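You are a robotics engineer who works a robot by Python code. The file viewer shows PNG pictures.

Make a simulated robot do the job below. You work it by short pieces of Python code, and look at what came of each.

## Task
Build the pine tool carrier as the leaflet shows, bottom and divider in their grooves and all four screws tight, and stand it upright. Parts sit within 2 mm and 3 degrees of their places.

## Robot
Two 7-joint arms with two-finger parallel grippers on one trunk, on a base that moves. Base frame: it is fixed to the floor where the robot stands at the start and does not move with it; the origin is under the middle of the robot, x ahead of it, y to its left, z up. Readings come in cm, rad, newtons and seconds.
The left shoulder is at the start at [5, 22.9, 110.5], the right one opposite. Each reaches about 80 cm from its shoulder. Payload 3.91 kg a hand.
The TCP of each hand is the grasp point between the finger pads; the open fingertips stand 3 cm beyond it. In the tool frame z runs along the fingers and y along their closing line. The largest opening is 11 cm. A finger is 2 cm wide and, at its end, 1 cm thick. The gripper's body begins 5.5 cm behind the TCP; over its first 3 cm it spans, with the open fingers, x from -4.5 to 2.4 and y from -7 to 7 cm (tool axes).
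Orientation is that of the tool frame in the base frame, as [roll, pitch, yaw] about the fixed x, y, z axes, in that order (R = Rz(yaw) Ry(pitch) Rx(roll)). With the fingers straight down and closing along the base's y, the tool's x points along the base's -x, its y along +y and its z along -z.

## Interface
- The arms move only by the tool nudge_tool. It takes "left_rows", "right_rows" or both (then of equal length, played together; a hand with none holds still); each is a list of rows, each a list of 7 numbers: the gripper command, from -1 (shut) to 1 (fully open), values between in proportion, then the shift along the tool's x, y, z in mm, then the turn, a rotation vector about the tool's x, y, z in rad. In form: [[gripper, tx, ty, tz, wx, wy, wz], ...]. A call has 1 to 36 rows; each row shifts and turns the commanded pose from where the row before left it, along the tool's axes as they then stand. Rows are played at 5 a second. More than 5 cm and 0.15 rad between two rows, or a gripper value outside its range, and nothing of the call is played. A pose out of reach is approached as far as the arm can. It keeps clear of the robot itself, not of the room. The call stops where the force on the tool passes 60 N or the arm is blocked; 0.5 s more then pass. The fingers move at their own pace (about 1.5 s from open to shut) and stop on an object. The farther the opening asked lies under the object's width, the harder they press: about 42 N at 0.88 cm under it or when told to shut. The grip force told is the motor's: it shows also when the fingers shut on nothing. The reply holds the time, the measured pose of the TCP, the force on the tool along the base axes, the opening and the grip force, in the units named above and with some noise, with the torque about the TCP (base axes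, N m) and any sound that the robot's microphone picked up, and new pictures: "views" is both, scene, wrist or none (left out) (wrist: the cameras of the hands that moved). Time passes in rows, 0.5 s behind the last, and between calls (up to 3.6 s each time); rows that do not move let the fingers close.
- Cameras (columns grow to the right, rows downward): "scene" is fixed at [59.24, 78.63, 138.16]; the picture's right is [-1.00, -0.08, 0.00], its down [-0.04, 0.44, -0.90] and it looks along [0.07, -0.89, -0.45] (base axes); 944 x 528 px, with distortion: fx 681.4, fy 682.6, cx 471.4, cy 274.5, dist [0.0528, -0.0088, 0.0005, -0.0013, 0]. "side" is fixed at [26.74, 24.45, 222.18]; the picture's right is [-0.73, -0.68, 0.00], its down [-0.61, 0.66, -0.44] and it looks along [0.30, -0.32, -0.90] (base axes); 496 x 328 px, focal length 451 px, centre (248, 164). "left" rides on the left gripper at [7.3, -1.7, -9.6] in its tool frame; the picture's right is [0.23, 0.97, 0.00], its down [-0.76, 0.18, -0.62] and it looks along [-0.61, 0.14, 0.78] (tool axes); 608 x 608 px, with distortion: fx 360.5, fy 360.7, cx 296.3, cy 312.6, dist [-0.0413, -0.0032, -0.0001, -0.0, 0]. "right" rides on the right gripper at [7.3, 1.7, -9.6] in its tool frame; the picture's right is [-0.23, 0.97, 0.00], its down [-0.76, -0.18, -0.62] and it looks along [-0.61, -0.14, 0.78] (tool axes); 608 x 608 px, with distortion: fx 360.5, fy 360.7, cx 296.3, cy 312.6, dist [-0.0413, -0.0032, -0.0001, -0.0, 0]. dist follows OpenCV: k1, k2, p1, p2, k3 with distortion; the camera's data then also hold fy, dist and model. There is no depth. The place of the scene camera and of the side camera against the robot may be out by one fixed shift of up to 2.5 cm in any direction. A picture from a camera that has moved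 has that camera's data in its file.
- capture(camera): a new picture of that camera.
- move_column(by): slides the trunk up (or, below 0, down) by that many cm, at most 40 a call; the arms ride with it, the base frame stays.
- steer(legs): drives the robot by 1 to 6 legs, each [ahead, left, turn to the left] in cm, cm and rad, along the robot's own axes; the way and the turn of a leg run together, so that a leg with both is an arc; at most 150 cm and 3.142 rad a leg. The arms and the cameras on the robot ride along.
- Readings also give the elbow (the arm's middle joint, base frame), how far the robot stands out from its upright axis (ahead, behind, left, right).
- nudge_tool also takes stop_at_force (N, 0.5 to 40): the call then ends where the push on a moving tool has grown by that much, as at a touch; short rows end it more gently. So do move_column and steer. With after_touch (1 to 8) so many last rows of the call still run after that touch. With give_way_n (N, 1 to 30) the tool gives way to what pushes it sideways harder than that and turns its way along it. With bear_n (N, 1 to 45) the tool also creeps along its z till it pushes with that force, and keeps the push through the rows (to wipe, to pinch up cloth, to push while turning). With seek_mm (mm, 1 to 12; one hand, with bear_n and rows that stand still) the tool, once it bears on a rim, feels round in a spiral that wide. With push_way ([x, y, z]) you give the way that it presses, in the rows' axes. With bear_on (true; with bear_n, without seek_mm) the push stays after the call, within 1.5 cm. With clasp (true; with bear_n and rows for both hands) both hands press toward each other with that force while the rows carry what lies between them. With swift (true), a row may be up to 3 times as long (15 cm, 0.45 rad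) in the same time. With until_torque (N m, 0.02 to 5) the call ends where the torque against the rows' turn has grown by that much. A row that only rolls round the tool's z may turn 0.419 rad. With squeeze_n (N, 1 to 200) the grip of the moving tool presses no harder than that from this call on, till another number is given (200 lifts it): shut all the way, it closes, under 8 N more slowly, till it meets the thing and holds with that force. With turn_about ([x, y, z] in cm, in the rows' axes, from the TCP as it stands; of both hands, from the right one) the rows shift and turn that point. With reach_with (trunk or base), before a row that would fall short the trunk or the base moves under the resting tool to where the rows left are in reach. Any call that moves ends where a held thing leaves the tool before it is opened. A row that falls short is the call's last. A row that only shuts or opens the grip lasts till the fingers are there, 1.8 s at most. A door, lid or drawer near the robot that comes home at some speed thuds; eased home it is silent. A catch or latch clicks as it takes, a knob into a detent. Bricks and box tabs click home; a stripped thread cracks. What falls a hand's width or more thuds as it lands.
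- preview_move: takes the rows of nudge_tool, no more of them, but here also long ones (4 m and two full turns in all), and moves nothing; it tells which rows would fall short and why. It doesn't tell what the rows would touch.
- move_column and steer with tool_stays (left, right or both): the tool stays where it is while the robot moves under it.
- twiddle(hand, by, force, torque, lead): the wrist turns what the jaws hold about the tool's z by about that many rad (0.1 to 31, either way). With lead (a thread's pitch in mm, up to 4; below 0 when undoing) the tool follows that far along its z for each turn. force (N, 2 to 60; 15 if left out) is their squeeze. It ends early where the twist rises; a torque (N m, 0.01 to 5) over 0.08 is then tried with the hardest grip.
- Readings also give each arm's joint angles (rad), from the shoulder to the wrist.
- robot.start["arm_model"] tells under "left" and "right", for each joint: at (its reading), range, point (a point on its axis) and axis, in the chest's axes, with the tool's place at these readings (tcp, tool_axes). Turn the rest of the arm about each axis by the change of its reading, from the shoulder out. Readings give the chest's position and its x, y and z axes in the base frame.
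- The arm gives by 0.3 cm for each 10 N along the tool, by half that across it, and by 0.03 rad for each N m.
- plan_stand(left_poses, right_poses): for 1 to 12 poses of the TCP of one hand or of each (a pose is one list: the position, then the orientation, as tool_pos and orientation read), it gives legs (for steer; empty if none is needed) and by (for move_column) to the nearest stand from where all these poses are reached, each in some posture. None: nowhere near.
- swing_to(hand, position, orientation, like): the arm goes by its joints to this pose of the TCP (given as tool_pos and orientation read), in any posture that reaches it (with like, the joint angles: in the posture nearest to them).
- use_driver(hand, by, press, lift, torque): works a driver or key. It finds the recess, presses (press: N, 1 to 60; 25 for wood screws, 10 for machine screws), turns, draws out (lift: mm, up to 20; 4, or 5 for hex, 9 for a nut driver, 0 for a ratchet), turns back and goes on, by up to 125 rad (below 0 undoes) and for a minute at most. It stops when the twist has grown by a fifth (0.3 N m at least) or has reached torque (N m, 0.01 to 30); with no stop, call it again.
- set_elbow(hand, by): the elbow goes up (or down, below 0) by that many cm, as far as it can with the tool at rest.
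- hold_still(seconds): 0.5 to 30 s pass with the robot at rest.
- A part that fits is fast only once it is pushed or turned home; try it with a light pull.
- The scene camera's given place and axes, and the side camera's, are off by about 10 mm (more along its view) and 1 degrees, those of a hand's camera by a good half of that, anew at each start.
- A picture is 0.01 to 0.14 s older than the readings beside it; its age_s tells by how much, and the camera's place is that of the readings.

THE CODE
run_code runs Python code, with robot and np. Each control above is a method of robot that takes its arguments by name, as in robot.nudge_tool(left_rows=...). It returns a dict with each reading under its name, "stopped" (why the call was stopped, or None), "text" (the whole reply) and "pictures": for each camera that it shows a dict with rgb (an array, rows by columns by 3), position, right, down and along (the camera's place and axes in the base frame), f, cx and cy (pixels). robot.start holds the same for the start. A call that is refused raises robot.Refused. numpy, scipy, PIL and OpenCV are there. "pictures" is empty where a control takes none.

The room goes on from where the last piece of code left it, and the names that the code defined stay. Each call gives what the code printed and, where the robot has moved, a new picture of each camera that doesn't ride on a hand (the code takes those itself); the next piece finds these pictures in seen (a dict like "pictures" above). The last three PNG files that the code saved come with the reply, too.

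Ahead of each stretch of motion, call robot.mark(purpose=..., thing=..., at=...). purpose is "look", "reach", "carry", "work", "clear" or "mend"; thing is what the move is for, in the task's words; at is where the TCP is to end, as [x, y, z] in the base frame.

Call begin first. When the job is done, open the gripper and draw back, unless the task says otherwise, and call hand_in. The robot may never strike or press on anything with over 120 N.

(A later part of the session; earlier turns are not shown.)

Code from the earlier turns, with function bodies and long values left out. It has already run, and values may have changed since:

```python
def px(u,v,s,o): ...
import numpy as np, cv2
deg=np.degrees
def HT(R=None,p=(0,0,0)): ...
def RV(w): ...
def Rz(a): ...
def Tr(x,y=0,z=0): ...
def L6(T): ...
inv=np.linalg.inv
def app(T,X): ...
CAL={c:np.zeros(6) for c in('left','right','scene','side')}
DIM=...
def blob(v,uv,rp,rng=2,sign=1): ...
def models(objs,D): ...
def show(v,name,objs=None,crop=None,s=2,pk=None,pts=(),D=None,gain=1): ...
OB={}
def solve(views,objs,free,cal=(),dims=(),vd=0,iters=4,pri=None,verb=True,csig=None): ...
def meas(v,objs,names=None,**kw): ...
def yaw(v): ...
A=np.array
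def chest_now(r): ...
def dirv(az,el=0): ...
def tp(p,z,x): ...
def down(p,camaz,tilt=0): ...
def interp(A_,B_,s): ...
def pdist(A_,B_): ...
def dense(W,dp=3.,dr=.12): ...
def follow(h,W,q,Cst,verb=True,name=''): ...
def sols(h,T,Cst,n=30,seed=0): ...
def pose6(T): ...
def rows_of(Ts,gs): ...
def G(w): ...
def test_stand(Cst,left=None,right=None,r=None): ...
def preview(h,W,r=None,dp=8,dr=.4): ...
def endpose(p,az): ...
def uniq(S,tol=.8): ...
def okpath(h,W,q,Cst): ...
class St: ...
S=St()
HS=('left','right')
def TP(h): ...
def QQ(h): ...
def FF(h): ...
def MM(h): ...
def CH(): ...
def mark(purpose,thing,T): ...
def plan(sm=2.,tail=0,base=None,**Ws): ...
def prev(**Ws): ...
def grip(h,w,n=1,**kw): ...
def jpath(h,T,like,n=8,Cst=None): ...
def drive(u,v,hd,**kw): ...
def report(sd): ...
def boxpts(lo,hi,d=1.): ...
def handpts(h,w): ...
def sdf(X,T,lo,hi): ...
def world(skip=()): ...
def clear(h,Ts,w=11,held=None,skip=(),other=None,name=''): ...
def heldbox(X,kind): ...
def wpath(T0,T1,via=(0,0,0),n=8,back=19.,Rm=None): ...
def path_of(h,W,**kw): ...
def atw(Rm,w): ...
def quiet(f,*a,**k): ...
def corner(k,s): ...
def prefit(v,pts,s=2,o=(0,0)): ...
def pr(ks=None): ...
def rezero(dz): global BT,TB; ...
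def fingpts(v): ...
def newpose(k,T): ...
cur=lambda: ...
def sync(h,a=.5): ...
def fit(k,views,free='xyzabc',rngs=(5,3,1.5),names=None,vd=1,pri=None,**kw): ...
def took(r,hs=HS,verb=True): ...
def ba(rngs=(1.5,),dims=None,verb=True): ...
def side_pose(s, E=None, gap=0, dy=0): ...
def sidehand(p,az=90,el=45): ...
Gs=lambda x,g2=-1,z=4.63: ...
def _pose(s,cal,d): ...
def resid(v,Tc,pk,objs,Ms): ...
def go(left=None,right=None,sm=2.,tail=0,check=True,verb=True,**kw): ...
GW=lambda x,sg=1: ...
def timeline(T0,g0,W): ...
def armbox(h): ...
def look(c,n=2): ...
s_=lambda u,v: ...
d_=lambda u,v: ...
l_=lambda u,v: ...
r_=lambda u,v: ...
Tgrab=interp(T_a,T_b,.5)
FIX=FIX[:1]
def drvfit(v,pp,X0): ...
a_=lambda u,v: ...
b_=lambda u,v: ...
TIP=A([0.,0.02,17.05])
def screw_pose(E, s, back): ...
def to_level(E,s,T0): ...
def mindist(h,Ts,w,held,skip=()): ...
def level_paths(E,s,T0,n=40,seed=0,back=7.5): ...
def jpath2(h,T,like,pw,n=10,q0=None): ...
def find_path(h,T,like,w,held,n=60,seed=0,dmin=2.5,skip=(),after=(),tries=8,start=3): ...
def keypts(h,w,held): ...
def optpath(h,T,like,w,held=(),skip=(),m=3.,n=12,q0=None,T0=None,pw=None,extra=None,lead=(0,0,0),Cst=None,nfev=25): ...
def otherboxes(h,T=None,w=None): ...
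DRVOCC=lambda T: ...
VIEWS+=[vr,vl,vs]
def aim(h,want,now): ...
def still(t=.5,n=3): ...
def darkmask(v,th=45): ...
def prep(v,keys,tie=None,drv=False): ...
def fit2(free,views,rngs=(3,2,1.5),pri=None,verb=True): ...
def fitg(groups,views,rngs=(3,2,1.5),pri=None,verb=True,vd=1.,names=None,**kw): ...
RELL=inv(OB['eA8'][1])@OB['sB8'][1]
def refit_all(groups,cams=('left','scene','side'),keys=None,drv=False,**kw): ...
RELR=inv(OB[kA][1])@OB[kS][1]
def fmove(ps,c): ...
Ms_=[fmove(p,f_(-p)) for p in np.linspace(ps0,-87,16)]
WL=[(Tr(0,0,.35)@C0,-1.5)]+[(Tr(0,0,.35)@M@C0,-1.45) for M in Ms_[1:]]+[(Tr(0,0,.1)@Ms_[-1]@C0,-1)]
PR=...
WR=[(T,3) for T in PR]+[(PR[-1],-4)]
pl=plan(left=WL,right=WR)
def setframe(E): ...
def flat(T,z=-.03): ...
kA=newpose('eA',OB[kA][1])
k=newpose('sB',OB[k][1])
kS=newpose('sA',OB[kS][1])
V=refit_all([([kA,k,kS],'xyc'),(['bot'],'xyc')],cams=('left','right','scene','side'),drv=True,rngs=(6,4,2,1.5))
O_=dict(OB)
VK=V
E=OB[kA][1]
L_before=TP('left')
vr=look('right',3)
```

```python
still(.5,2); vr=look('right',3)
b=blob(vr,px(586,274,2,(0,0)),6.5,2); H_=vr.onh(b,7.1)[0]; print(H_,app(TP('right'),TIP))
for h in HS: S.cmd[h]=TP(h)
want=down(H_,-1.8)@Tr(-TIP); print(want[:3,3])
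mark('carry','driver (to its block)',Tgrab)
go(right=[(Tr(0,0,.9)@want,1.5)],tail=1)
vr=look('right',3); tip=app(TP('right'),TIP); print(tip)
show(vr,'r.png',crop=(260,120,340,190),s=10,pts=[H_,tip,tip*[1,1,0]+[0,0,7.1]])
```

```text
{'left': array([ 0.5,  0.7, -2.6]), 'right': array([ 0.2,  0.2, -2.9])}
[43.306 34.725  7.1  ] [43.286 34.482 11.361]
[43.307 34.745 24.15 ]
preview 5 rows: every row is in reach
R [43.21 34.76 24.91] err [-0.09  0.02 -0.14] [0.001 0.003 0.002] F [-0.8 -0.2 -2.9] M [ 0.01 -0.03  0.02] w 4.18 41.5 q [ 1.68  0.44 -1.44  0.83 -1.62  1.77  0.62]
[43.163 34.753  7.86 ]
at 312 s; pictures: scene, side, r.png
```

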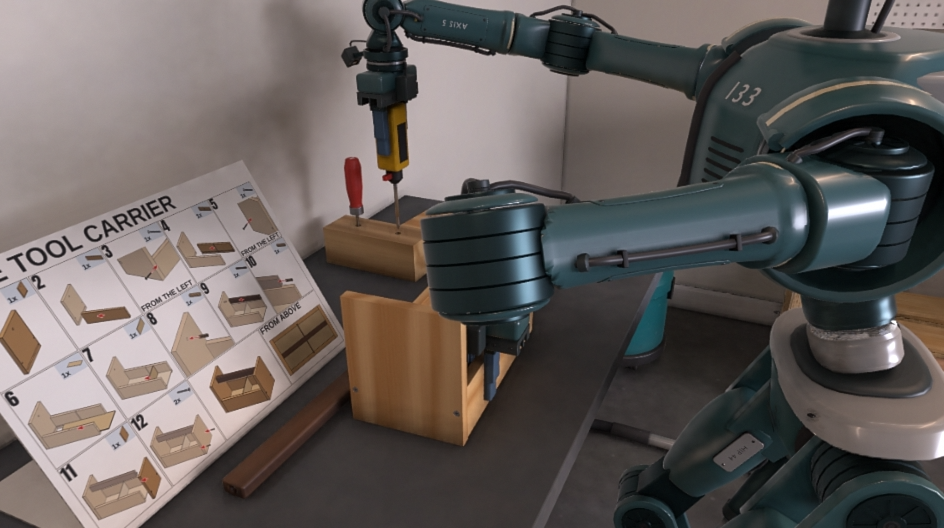

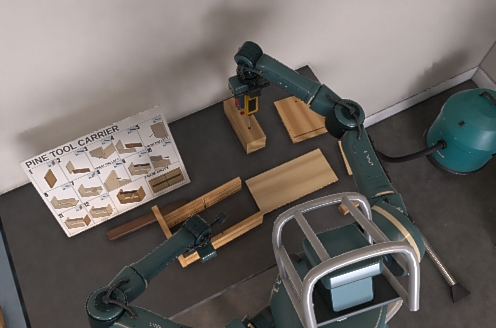

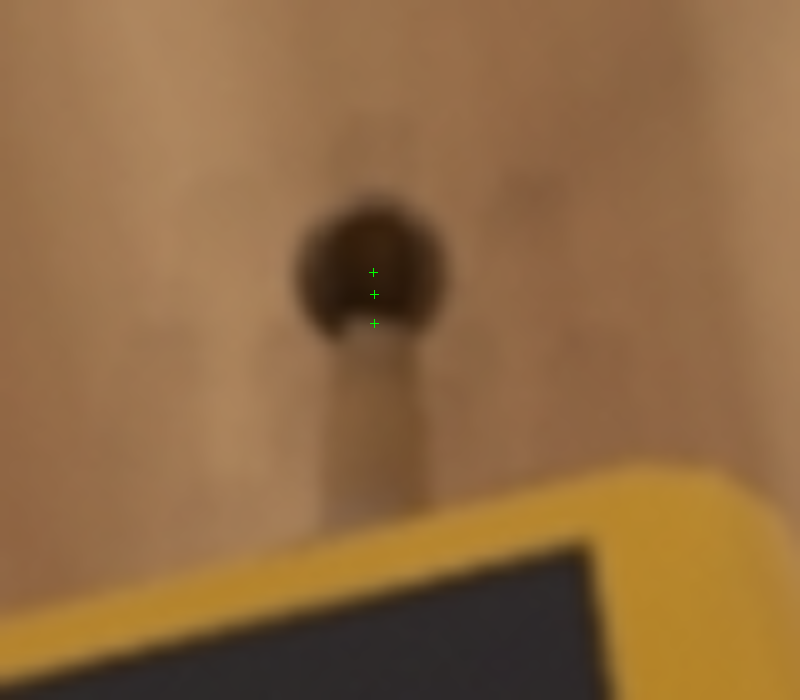

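```python
C=Tr(.11,0,0)@S.cmd['right']
go(right=[(Tr(0,0,-.6)@C,.5),(Tr(0,0,-6.3)@C,.5),(Tr(0,0,-7.6)@C,.2)],sm=1,stop_at_force=4)
still(.5,1); print(app(TP('right'),TIP))
```

```text
preview 21 rows: every row is in reach
STOP stopped in row 21 (right hand): the force on the tool changed by as much as was asked; the commanded pose now 
R [43.62 34.82 17.83] err [0.2  0.07 0.  ] [-0.002  0.003  0.002] F [-0.2  0.2 -1.9] M [-0.04 -0.01  0.01] w 4.18 41.9 q [ 1.56  0.47 -1.46  0.88 -1.65  1.65  0.65]
{'left': array([-0.1,  0.1, -2.5]), 'right': array([-0.3, -0.7, -2.3])}
[43.585 34.816  0.78 ]
at 317 s; pictures: scene, side
```

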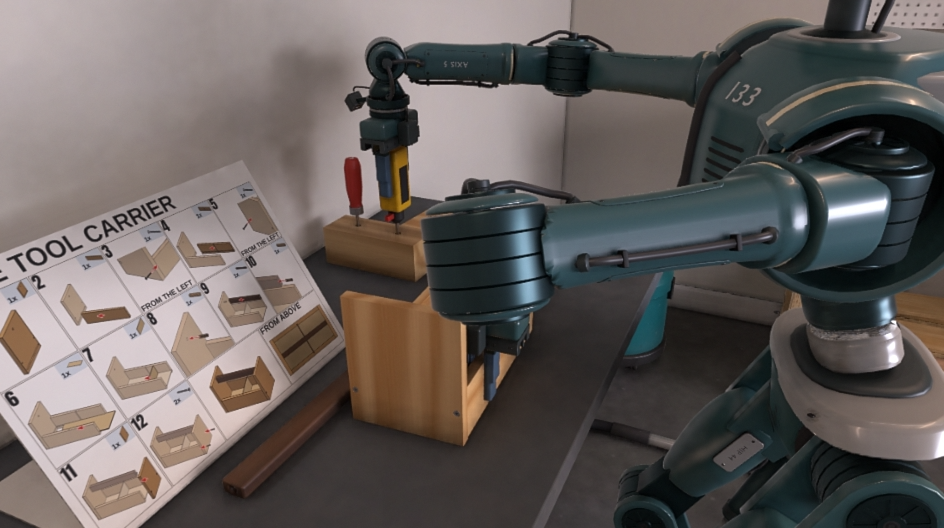

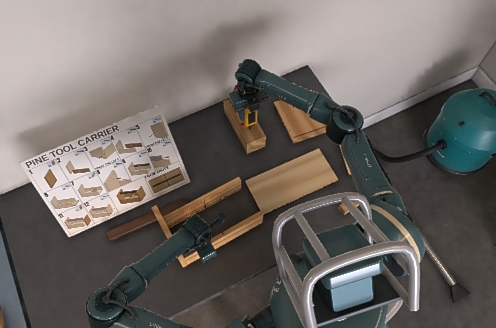

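```python
FIX=[FIX[0],(np.eye(4),A([40.7,32.2,7.]),A([45.9,37.3,23.3]))]
Tpark=TP('right').copy()
B_=OB['bot'][1]; az1=92.0
c1=B_[:3,3]+.9*dirv(90); Pb=down(np.r_[(c1-15.07*dirv(az1))[:2],3.55],az1)
Pb0=Tr(-.77*1.45,-1.15*1.45,0)@Pb; print(np.round(Pb[:3,3],2),np.round(Pb0[:3,3],2))
C=S.cmd['right']
mid=HT(interp(C,Pb0,.3)[:3,:3],[36,27,26.5])
WR=[(Tr(-.15,0,0)@C,-3,6.6),(Tr(-.2,0,10.2)@C,3,6.6),(mid,4,8),(Tr(1,1,8)@Pb0,4,8),(Tr(0,0,3)@Pb0,2.5,8)]
clear('right',path_of('right',WR)[3:],6.6,other=([TP('left')],1.5)); clear('right',[Pb0],8)
mark('clear','driver',Tr(0,0,10.2)@C)
go(right=WR[:2],sm=1.5) if False else None
mark('reach','bottom (to back its far end)',Pb0)
go(right=WR,tail=1)
V=refit_all([([kA,k,kS],'xyc'),(['bot'],'xyzc'),(['div'],'xyzc')],cams=('left','right','scene','side'))
show(V[1],'r.png',cur(),pts=[app(Pb0,[1,4.5,3]),app(Pb0,[1,-4.5,3])])
```

```text
[22.41 15.73  3.55] [21.29 14.06  3.55]
clear right  [('body', 'driver', 0.0, 0), ('fing', 'driver', 0.6, 4), ('fing', 'bot', 2.0, 20), ('fing', 'div', 2.5, 20), ('fing', 'table', 3.5, 20)]
clear right  [('fing', 'bot', 0.5, 0), ('fing', 'table', 0.5, 0), ('fing', 'div', 1.4, 0)]
preview 23 rows: every row is in reach
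R [21.31 14.07  6.43] err [ 0.02  0.01 -0.12] [-0.002 -0.001 -0.   ] F [ 0.6  0.6 -0.6] M [ 0.02 -0.    0.  ] w 8.02 0.1 q [ 1.23  1.48 -1.52  1.98 -1.72  1.32 -0.88]
fit [('left', 370, 0.13), ('right', 235, 0.07), ('scene', 172, 0.13), ('side', 146, 0.1)]
eA10 [19.63  72.537 -0.03 ] -86.6 up [0. 0. 1.]
   sd xyc [0.016 0.019 0.001]
bot [21.919 29.936  1.425] 88.83 up [0. 0. 1.]
   sd xyzc [0.177 0.154 0.465 0.001]
div [20.584  7.218  1.32 ] 74.42 up [1. 0. 0.]
   sd xyzc [0.051 0.064 0.077 0.003]
at 323 s; pictures: scene, side, r.png
```

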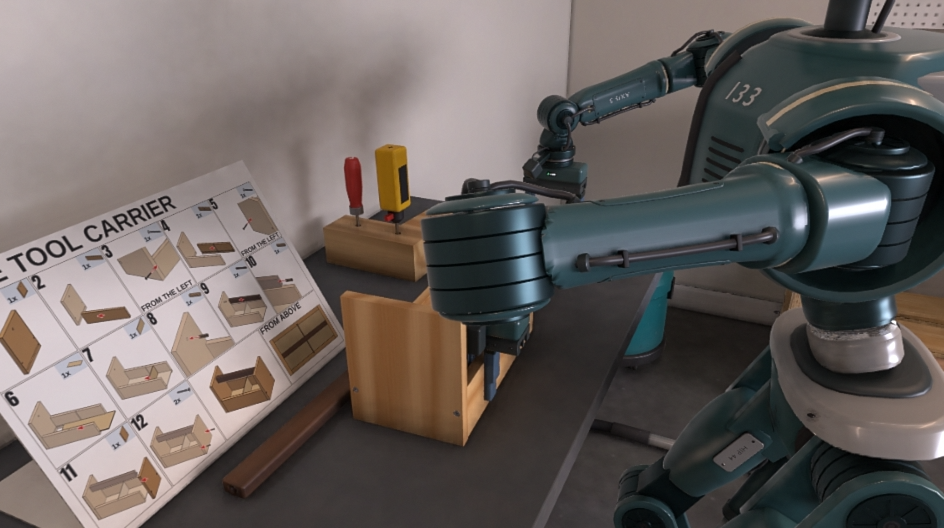

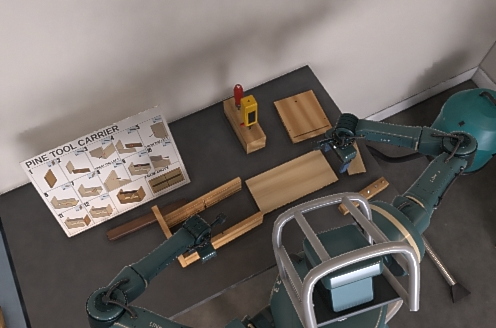

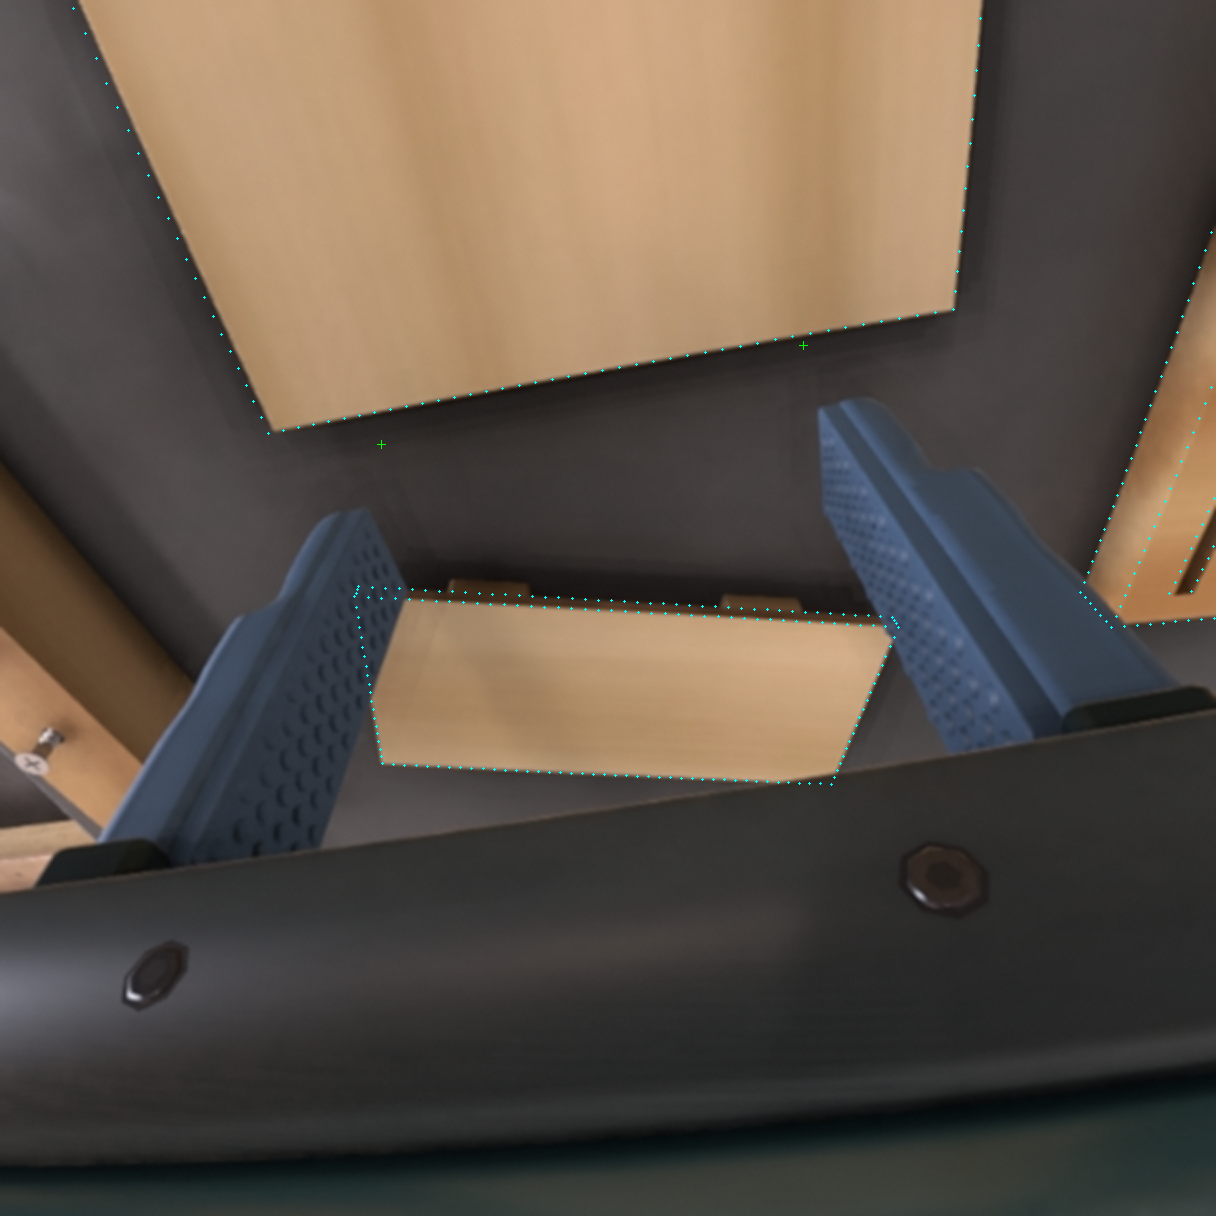

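```python
VB=V[1]
OB['bot']=('bottom',HT(Rz(88.85),[21.9,29.88,1.32]))
vsb=[VB,VK[1],VK[3],V[3]]+[v for v in VIEWS if 'bot' in v.keys and v.c in HS][:]
D0=dict(DIM); C0_={c:CAL[c].copy() for c in CAL}
for v in (VB,VK[1]): v.keys=[q for q in v.keys if q not in('bot','div','eB')]+['bot','div','eB']
keysK=VK[1].keys; VK[1].keys=['bot','div','eB']; VK[3].keys=['bot']; 
for rng in(3,2,1.5):
    for v in vsb: meas(v,OB,rng=rng,thr=3,step=4)
    sd=solve(vsb,OB,{'bot':'xyzc','div':'xyzc','eB':'xyzc'},dims=('bw','bl','dl','dH'),vd=1,verb=rng==1.5)
pr(['bot','div','eB']); print({q:round(float(DIM[q]),3) for q in('bw','bl','dl','dH')},{q:round(float(s),3) for q,s in sd.items() if q[0]!='v'})
show(VB,'r.png',cur(),pk=VB.pk)
```

```text
fit [('right', 339, 0.07), ('right', 154, 0.07), ('side', 43, 0.04), ('side', 145, 0.09), ('left', 599, 0.15), ('right', 299, 0.13), ('left', 564, 0.11), ('right', 492, 0.11), ('left', 243, 0.1), ('right', 497, 0.14), ('left', 271, 0.1), ('right', 792, 0.07), ('left', 292, 0.13), ('right', 248, 0.08), ('left', 241, 0.09), ('right', 350, 0.09), ('left', 267, 0.17), ('right', 266, 0.12)]
bot [21.912 29.873  1.374] 88.83 up [0. 0. 1.]
div [20.52   7.251  1.416] 74.44 up [1. 0. 0.]
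eB [33.732 14.698  1.496] -5.75 up [1. 0. 0.]
{'bw': 13.149, 'bl': 28.139, 'dl': 13.025, 'dH': 5.875} {('o', 'bot', 0): 0.007, ('o', 'bot', 1): 0.013, ('o', 'bot', 2): 0.016, ('o', 'bot', 5): 0.0, ('o', 'div', 0): 0.02, ('o', 'div', 1): 0.03, ('o', 'div', 2): 0.038, ('o', 'div', 5): 0.002, ('o', 'eB', 0): 0.02, ('o', 'eB', 1): 0.024, ('o', 'eB', 2): 0.027, ('o', 'eB', 5): 0.002, ('d', 'bw'): 0.008, ('d', 'bl'): 0.019, ('d', 'dl'): 0.044, ('d', 'dH'): 0.02}
at 323 s; pictures: r.png
```

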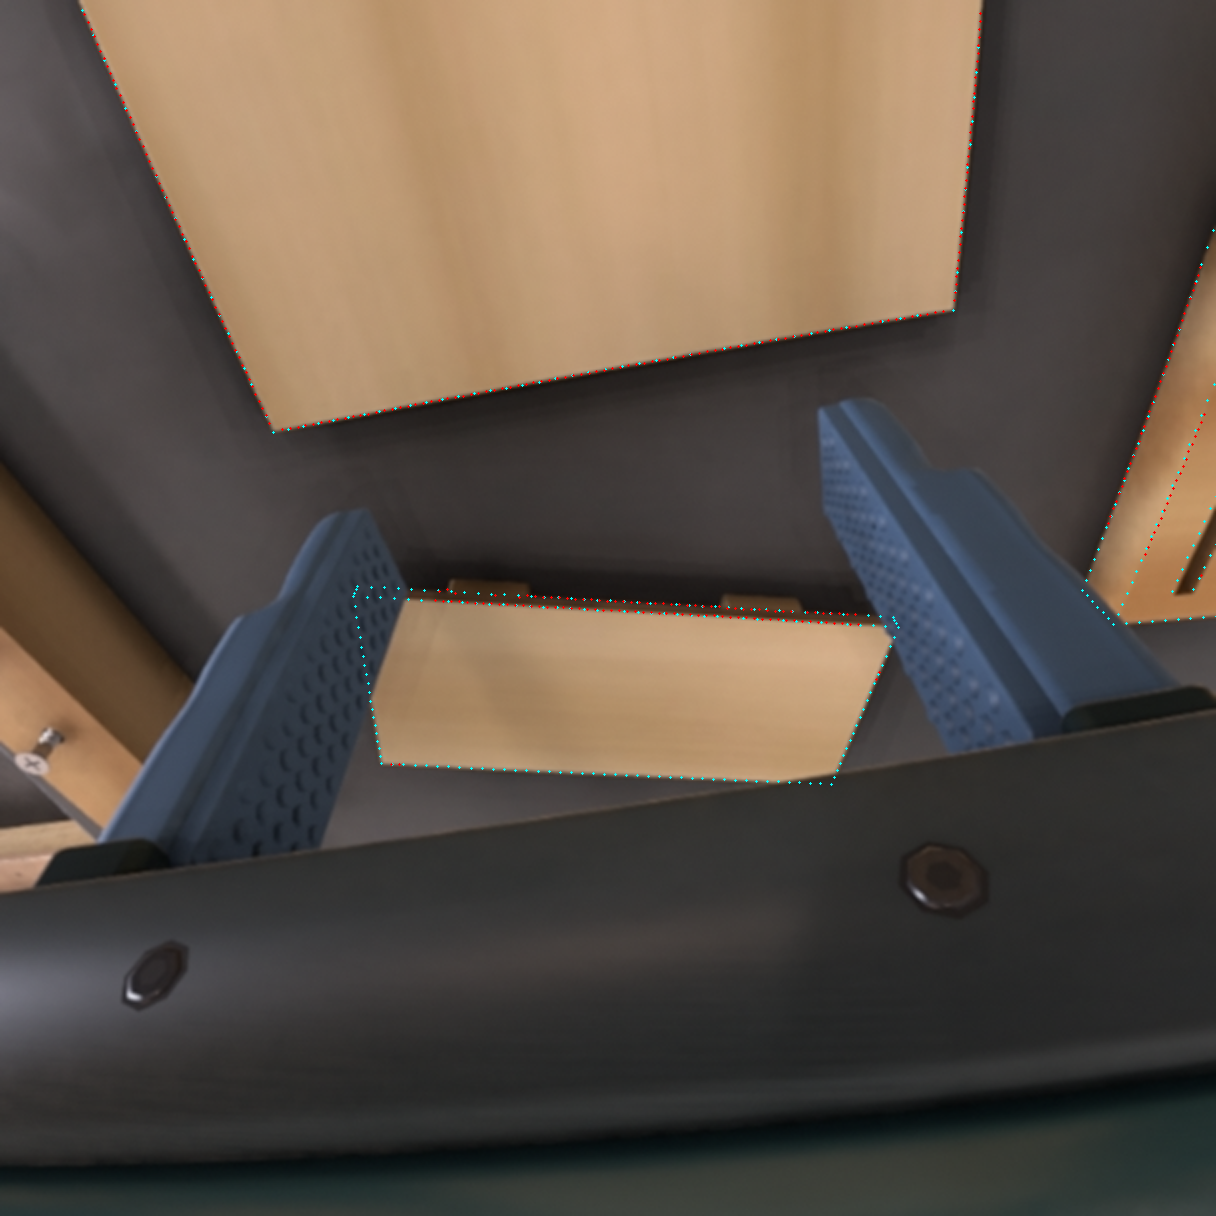

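```python
mark('work','bottom (line it up with the grooves)',Pb)
go(right=[(Pb0,1.2),(Pb,.4)],tail=1,sm=1.5)
still(.5,1)
kB=newpose('bot',HT(Rz(az1),[c1[0],c1[1],1.374]))
V=refit_all([([kA,k,kS],'xyc'),([kB],'xyc')],cams=('left','right','scene','side'),rngs=(8,5,3,1.5))
E=OB[kA][1]; print('bottom in frame',np.round(L6(inv(E)@OB[kB][1]@HT(Rz(180))),3),'lead end',np.round(app(inv(E)@OB[kB][1],[14.07,0,0]),3))
show(V[1],'r.png',cur()); show(V[3],'d.png',cur(),crop=(160,130,360,280),s=7)
```

```text
preview 10 rows: every row is in reach
R [22.4  15.92  3.33] err [-0.01  0.19 -0.22] [-0.003 -0.002 -0.001] F [-0.2 -1.8 -1. ] M [ 0.02 -0.02  0.  ] w 8.02 0.0 q [ 1.18  1.38 -1.54  1.92 -1.77  1.26 -0.83]
{'left': array([-0.6, -0.1, -2.3]), 'right': array([ 0.1, -0.4,  0.2])}
fit [('left', 371, 0.14), ('right', 167, 0.07), ('scene', 173, 0.13), ('side', 136, 0.1)]
eA10 [19.632 72.534 -0.03 ] -86.6 up [0. 0. 1.]
   sd xyc [0.016 0.019 0.001]
bot1 [21.85  30.942  1.374] 91.83 up [0. 0. 1.]
   sd xyc [0.038 0.052 0.001]
bottom in frame [41.651 -0.253  1.404  0.     0.    -0.027] lead end [27.587  0.131  1.404]
at 325 s; pictures: scene, side, r.png, d.png
```

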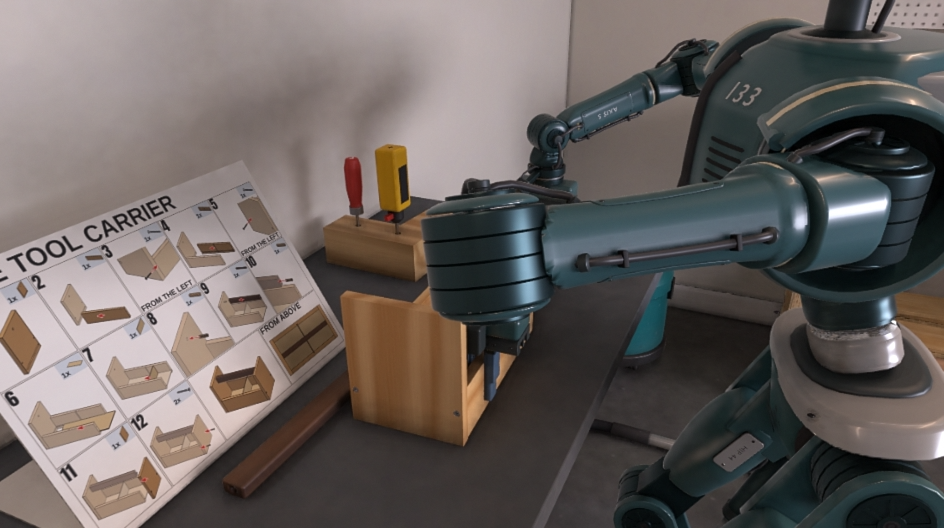

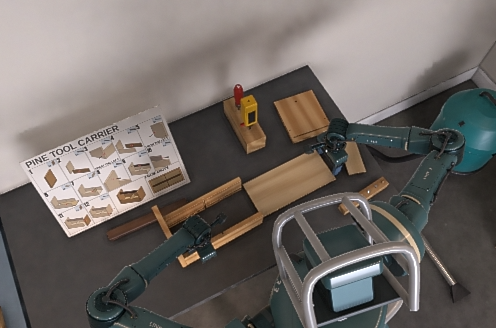

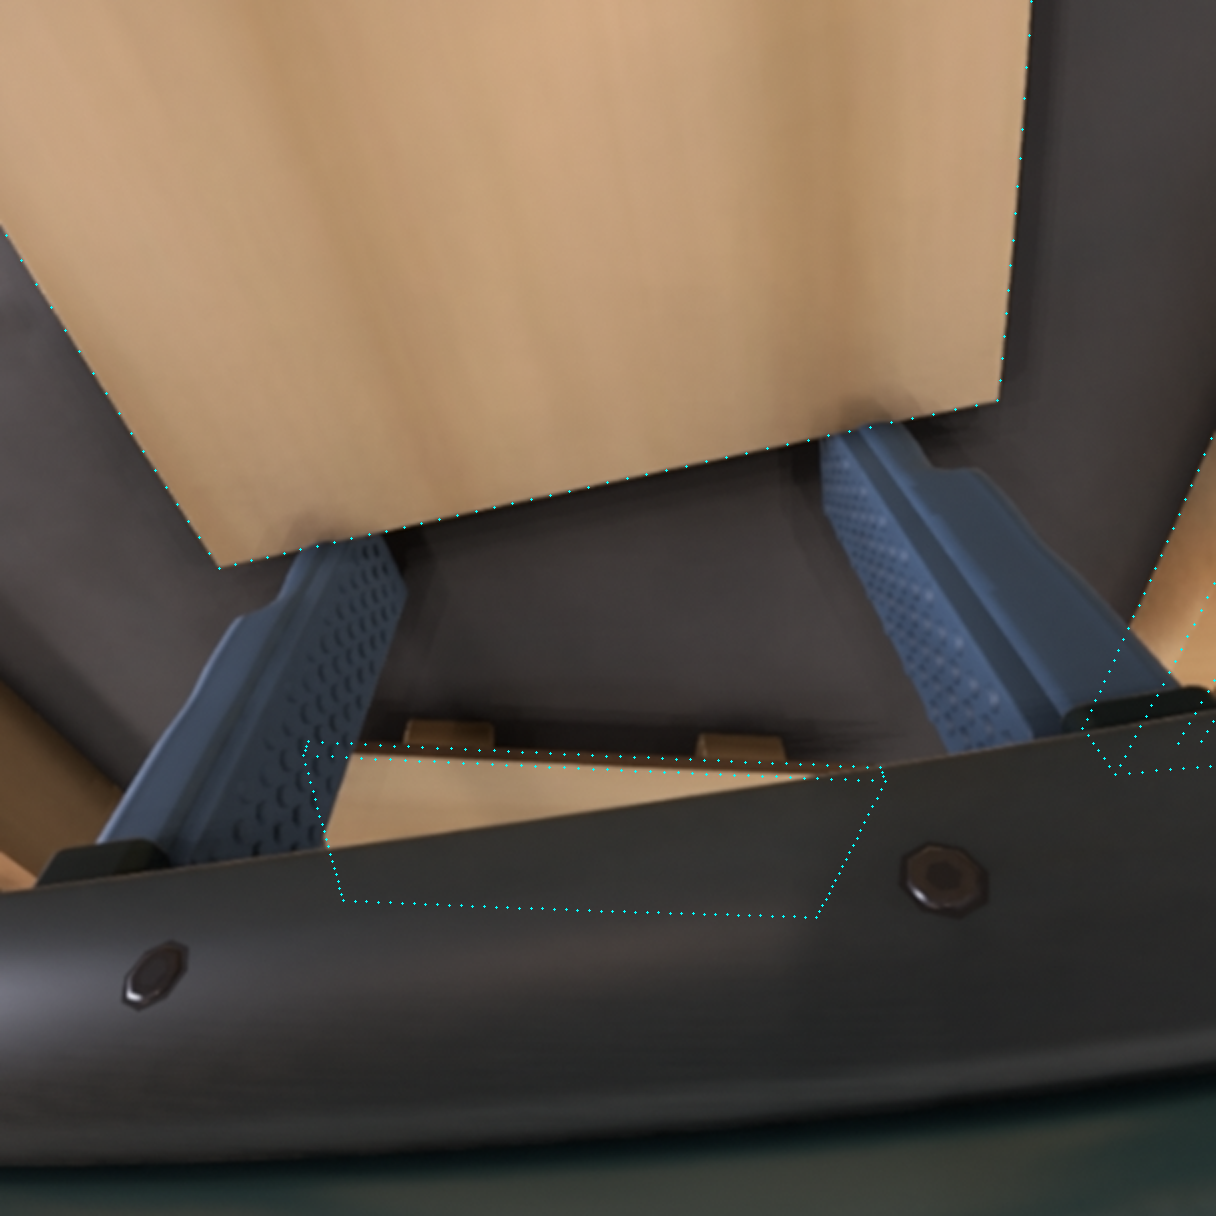

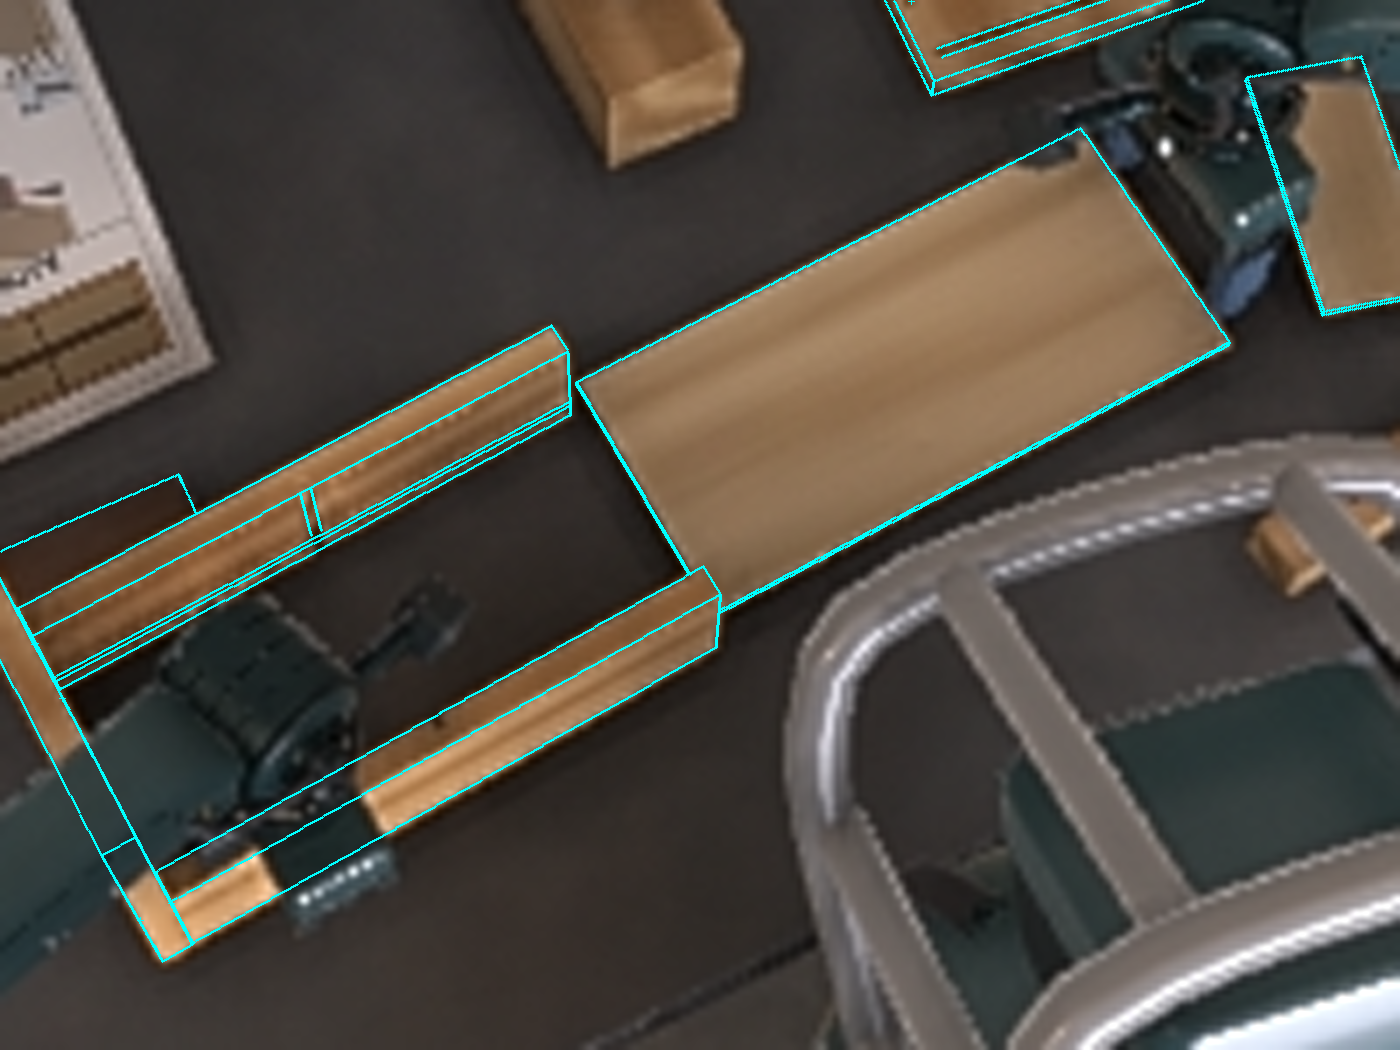

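```python
Bm=OB[kB][1]; E=OB[kA][1]
def frame_for(Bm,dist):   # End A's frame with its inner face 'dist' from the bottom's leading end
    return flat(Bm@Tr(DIM['bl']/2+dist,0,0)@HT(Rz(180)))
Ew=frame_for(Bm,26.99+.3)@Tr(0,.015,0); M=Ew@inv(E)
Cl=M@S.cmd['left']; mark('carry','frame (groove mouths to the bottom)',Cl)
go(left=[(Cl,-3),(Tr(0,0,-.2)@Cl,-1)],tail=1,sm=1)
still(.5,1); setframe(Ew)
V=refit_all([([kA,k,kS],'xyc'),([kB],'xyc')],cams=('left','right','scene','side'),rngs=(4,2,1.5))
def brel():
    E=OB[kA][1]; print('bottom in frame',np.round(L6(inv(E)@OB[kB][1]@HT(Rz(180))),3),'lead end',np.round(app(inv(E)@OB[kB][1],[14.07,0,0]),3))
brel()
O_=dict(OB); vd=look('side',8); prep(vd,[kA,k,kS,kB]); fitg([([kA,k,kS],'xyc'),([kB],'xyc')],[vd],rngs=(1.5,1.5)); brel(); OB.update(O_)
```

```text
preview 5 rows: every row is in reach
L [13.86 65.72  4.78] err [-0.05 -0.15 -0.02] [-0.002 -0.003 -0.002] F [-0.6  0.7  2.4] M [ 0.19  0.3  -0.02] w 1.5 41.8 q [ 1.59  0.59 -1.96  1.96 -1.71  1.21 -0.35]
{'left': array([0.5, 0.7, 2.7]), 'right': array([-0.7,  0.1,  0.3])}
fit [('left', 364, 0.13), ('right', 167, 0.05), ('scene', 177, 0.15), ('side', 133, 0.1)]
eA10 [20.483 72.343 -0.03 ] -88.08 up [0. 0. 1.]
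   sd xyc [0.016 0.018 0.001]
bot1 [21.85  30.955  1.374] 91.81 up [0. 0. 1.]
   sd xyc [0.038 0.052 0.001]
bottom in frame [41.411 -0.02   1.404  0.     0.    -0.002] lead end [27.341  0.007  1.404]
fit [('side', 133, 0.06)]
eA10 [20.437 72.388 -0.03 ] -87.99 up [0. 0. 1.]
   sd xyc [0.05  0.07  0.005]
bot1 [21.843 30.844  1.374] 91.77 up [0. 0. 1.]
   sd xyc [0.048 0.083 0.007]
bottom in frame [41.568 -0.051  1.404  0.     0.    -0.004] lead end [27.498  0.008  1.404]
at 327 s; pictures: scene, side
```

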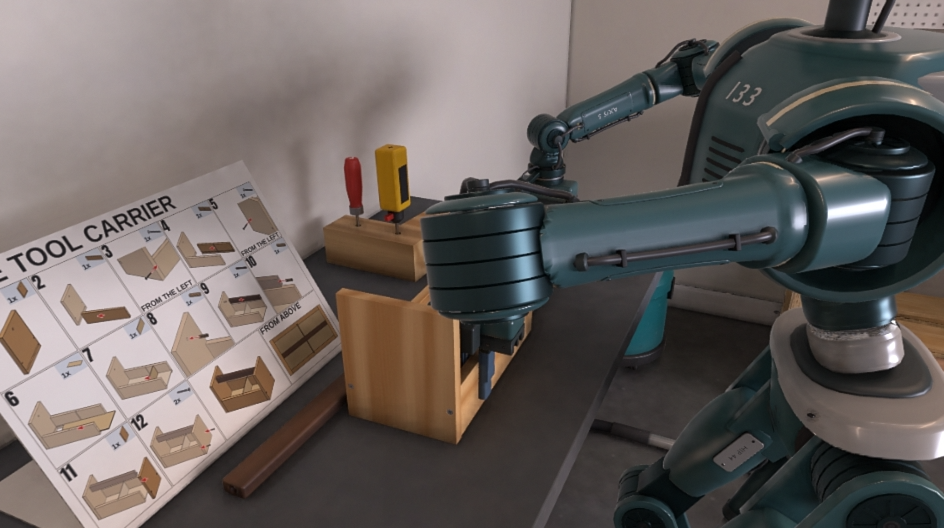

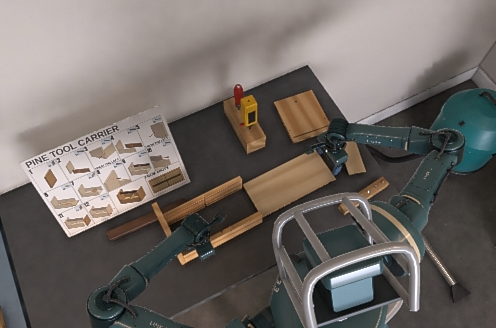

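```python
E=OB[kA][1]; ax=E[:3,0]; pv=app(E,[6,-6.76,0])
Cl=Tr(pv)@HT(RV(-ax*.009))@Tr(-pv)@S.cmd['left']
mark('work','bottom into the grooves',Tr(-ax*3)@S.cmd['right'])
go(left=[(Cl,-1)],sm=1,tail=1,check=False)
C=S.cmd['right']
go(right=[(Tr(-ax*1.)@C,.2),(Tr(-ax*3.)@C,.4)],sm=1,stop_at_force=6)
still(.5,1)
d_=(TP('right')[:3,3]-app(OB[kB][1],[-15.07,0,0]))@-ax; print('moved',d_); OB[kB]=('bottom',Tr(-ax*d_)@OB[kB][1])
V=refit_all([([kA,k,kS],'xyc'),([kB],'xyc')],cams=('left','right','scene','side'),rngs=(4,2,1.5)); brel()
show(V[3],'d.png',crop=(190,150,320,250),s=10)
```

```text
L [13.92 65.67  4.97] err [-0.03 -0.21  0.17] [-0.001 -0.009  0.003] F [-1.5  1.4  0.8] M [ 0.15 -0.25  0.15] w 1.5 41.7 q [ 1.59  0.59 -1.96  1.95 -1.71  1.21 -0.35]
preview 11 rows: every row is in reach
STOP stopped in row 6 (right hand): the force on the tool changed by as much as was asked; the commanded pose now l
R [22.33 16.42  3.39] err [-0.05 -0.   -0.16] [-0.009  0.     0.006] F [ 0.3  0.2 -0.7] M [-0.01  0.03  0.01] w 8.02 0.1 q [ 1.2   1.37 -1.56  1.93 -1.78  1.27 -0.82]
{'left': array([-0.3,  1.5, -2.4]), 'right': array([ 0.1, -0.7, -0.1])}
moved 0.38522933822983735
fit [('left', 366, 0.15), ('right', 127, 0.05), ('scene', 179, 0.16), ('side', 133, 0.08)]
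eA10 [20.543 72.372 -0.03 ] -88.11 up [0. 0. 1.]
   sd xyc [0.016 0.019 0.001]
bot1 [21.854 31.432  1.374] 92.44 up [0. 0. 1.]
   sd xyc [0.038 0.049 0.001]
bottom in frame [40.96  -0.042  1.404  0.     0.     0.01 ] lead end [26.891 -0.177  1.404]
at 330 s; pictures: scene, side, d.png
```

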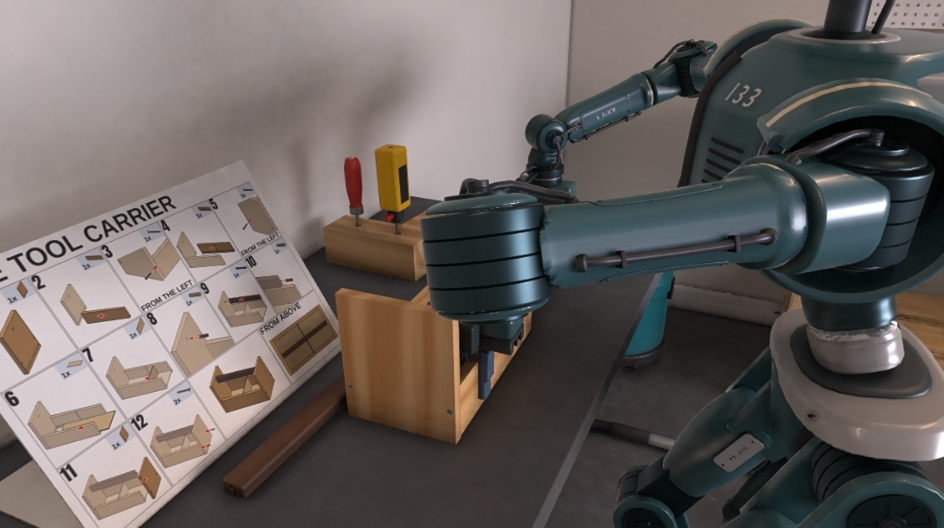

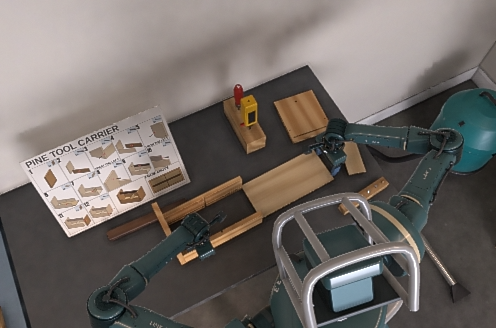

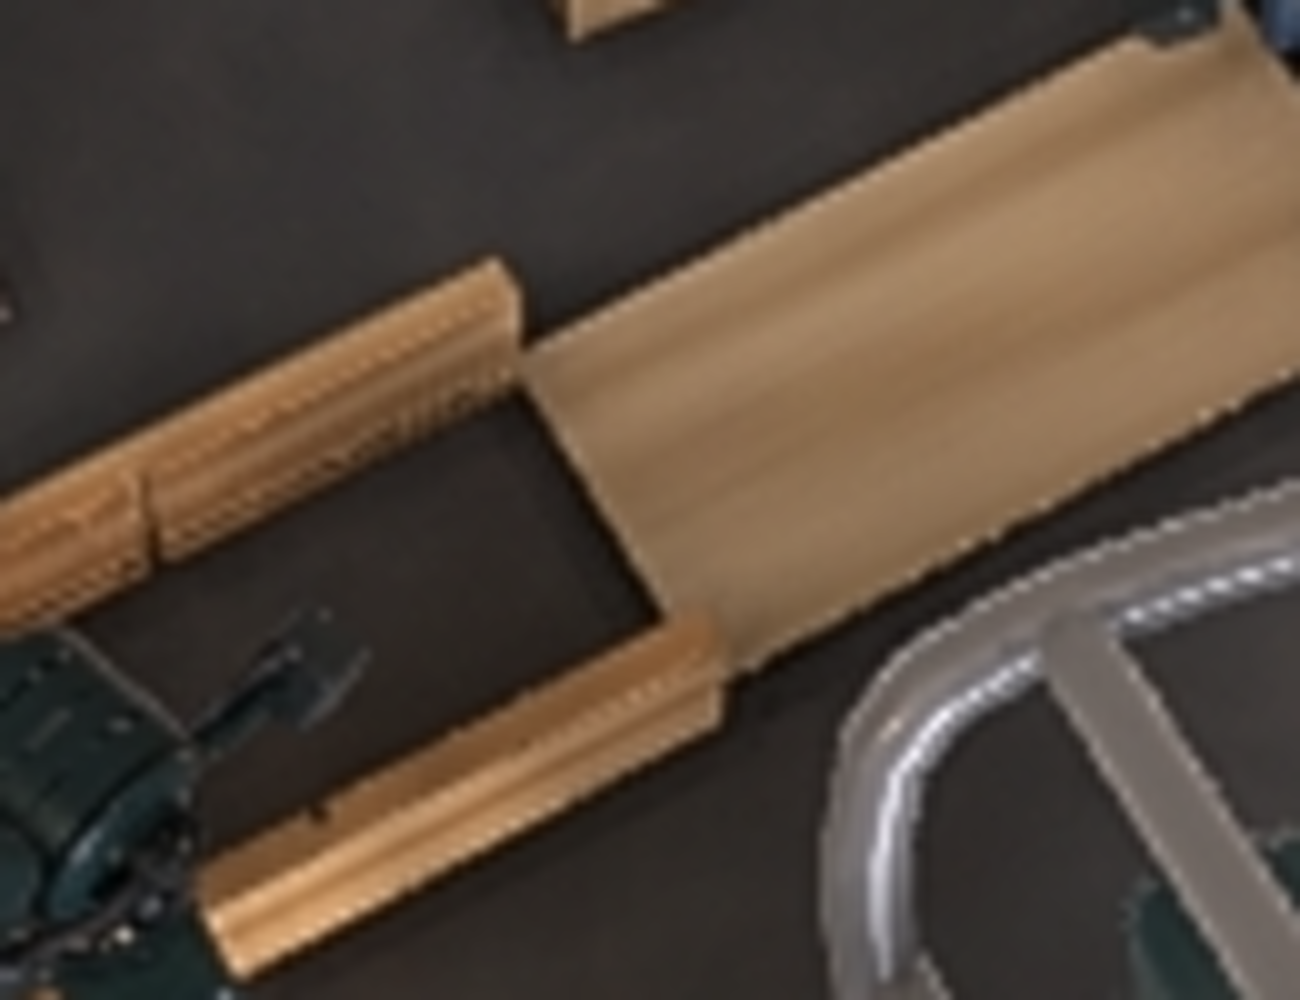

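```python
E=OB[kA][1]; ax=E[:3,0]; pv=app(E,[6,-6.76,0]); mo=app(E,[27,0,0])
M=Tr(-E[:3,1]*.23)@Tr(mo)@HT(Rz(deg(.005)))@Tr(-mo)
Cl=M@Tr(pv)@HT(RV(ax*.003))@Tr(-pv)@S.cmd['left']
mark('mend','frame (line its grooves up with the bottom)',Cl)
go(left=[(Cl,-2),(Tr(0,0,-.17)@Cl,-1)],sm=1,tail=1,check=False)
still(.5,2); print(MM('left')); setframe(M@E)
V=refit_all([([kA,k,kS],'xyc'),([kB],'xyc')],cams=('left','right','scene','side'),rngs=(4,2,1.5)); brel()
O_=dict(OB); fitg([([kA,k,kS],'xyzabc')],V,rngs=(1.5,1.5)); print(np.round(app(OB[kA][1],[[27,-6.76,0],[27,6.76,0],[0,-6.76,0],[0,6.76,0]])[:,2],2)); OB.update(O_)
```

```text
L [13.61 65.76  4.98] err [ 0.   -0.07  0.35] [-0.003 -0.008 -0.003] F [ 1.7 -0.1 -0.4] M [0.1  0.34 0.  ] w 1.5 42.2 q [ 1.59  0.6  -1.96  1.97 -1.72  1.21 -0.34]
{'left': array([ 1.2, -0.3, -0.1]), 'right': array([-0. , -1.2,  0.7])}
[0.106 0.231 0.05 ]
fit [('left', 364, 0.14), ('right', 169, 0.05), ('scene', 181, 0.12), ('side', 134, 0.09)]
eA10 [20.223 72.364 -0.03 ] -87.93 up [0. 0. 1.]
   sd xyc [0.015 0.018 0.001]
bot1 [21.774 31.428  1.374] 92.8 up [0. 0. 1.]
   sd xyc [0.038 0.049 0.001]
bottom in frame [40.966  0.073  1.404  0.     0.     0.013] lead end [26.897 -0.106  1.404]
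fit [('left', 361, 0.15), ('right', 169, 0.05), ('scene', 179, 0.13), ('side', 130, 0.1)]
eA10 [20.173 72.419  0.045] -87.91 up [ 0.003 -0.001  1.   ]
   sd xyzabc [0.023 0.034 0.036 0.001 0.001 0.001]
[0.12 0.11 0.05 0.04]
at 332 s; pictures: scene, side
```

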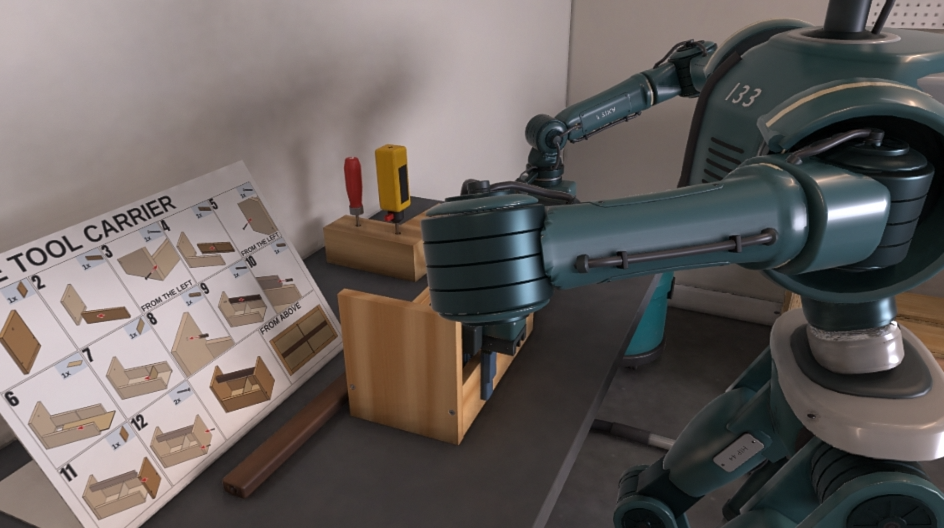

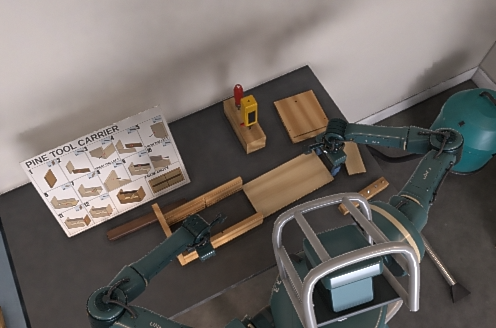

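```python
O_=dict(OB); vd=look('side',10); prep(vd,[kA,k,kS,kB]); fitg([([kA,k,kS],'xyc'),([kB],'xyc')],[vd],rngs=(1.5,1.5)); brel(); OB.update(O_)
# edge by edge: residuals of the overhead picture against the joint fit
def edges(v,keys):
    Ms=models(OB,DIM)
    for q in keys:
        if q not in v.pk[0]: continue
        ix,ry,w,uv=v.pk[0][q]; m=Ms[OB[q][0]]
        for i in np.unique(ix):
            p,qq,n1,n2,tag=m['E'][i]; a=app(OB[q][1],p); b=app(OB[q][1],qq); s=ix==i
            if abs(a[2]-b[2])>.5 or s.sum()<4: continue
            X=app(inv(OB[kA][1]),v.onh(uv[s],a[2])); a,b=app(inv(OB[kA][1]),[a,b]); j=1 if abs(a[0]-b[0])>abs(a[1]-b[1]) else 0
            c=np.polyfit(X[:,1-j]-(27 if j else 0),X[:,j],1); print(q,tag,'along','xy'[1-j],'n',s.sum(),'model %.2f h %.1f'%(np.interp(27,sorted([a[0],b[0]]),[a[j],b[j]][::1 if a[0]<b[0] else -1]) if j else (a[0]+b[0])/2,a[2]),'meas %.2f slope %.3f'%(c[1],c[0]))
meas(vd,OB,rng=1.5,thr=3,step=2); edges(vd,[k,kS,kB])
show(vd,'d.png',crop=(225,165,285,235),s=18,gain=1.3)
```

```text
fit [('side', 133, 0.06)]
eA10 [20.172 72.393 -0.03 ] -87.89 up [0. 0. 1.]
   sd xyc [0.05  0.07  0.005]
bot1 [21.762 31.441  1.374] 92.83 up [0. 0. 1.]
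   sd xyc [0.047 0.083 0.006]
bottom in frame [40.982  0.08   1.404  0.     0.     0.013] lead end [26.914 -0.097  1.404]
sB10 box along x n 39 model 7.41 h 7.5 meas 7.37 slope -0.002
sB10 box along x n 24 model 5.96 h 0.1 meas 6.06 slope 0.006
sA7 box along x n 26 model -7.47 h 0.1 meas -7.57 slope -0.000
sA7 box along x n 28 model -7.55 h 7.5 meas -7.53 slope -0.002
sA7 box along x n 27 model -6.08 h 7.5 meas -6.07 slope 0.004
bot1 box along x n 35 model 6.47 h 1.6 meas 6.46 slope 0.014
bot1 box along x n 38 model -6.68 h 1.2 meas -6.72 slope 0.014
bot1 box along y n 14 model 26.90 h 1.2 meas 26.87 slope -0.014
bot1 box along y n 8 model 55.03 h 1.6 meas 55.05 slope -0.011
at 332 s; pictures: d.png
```

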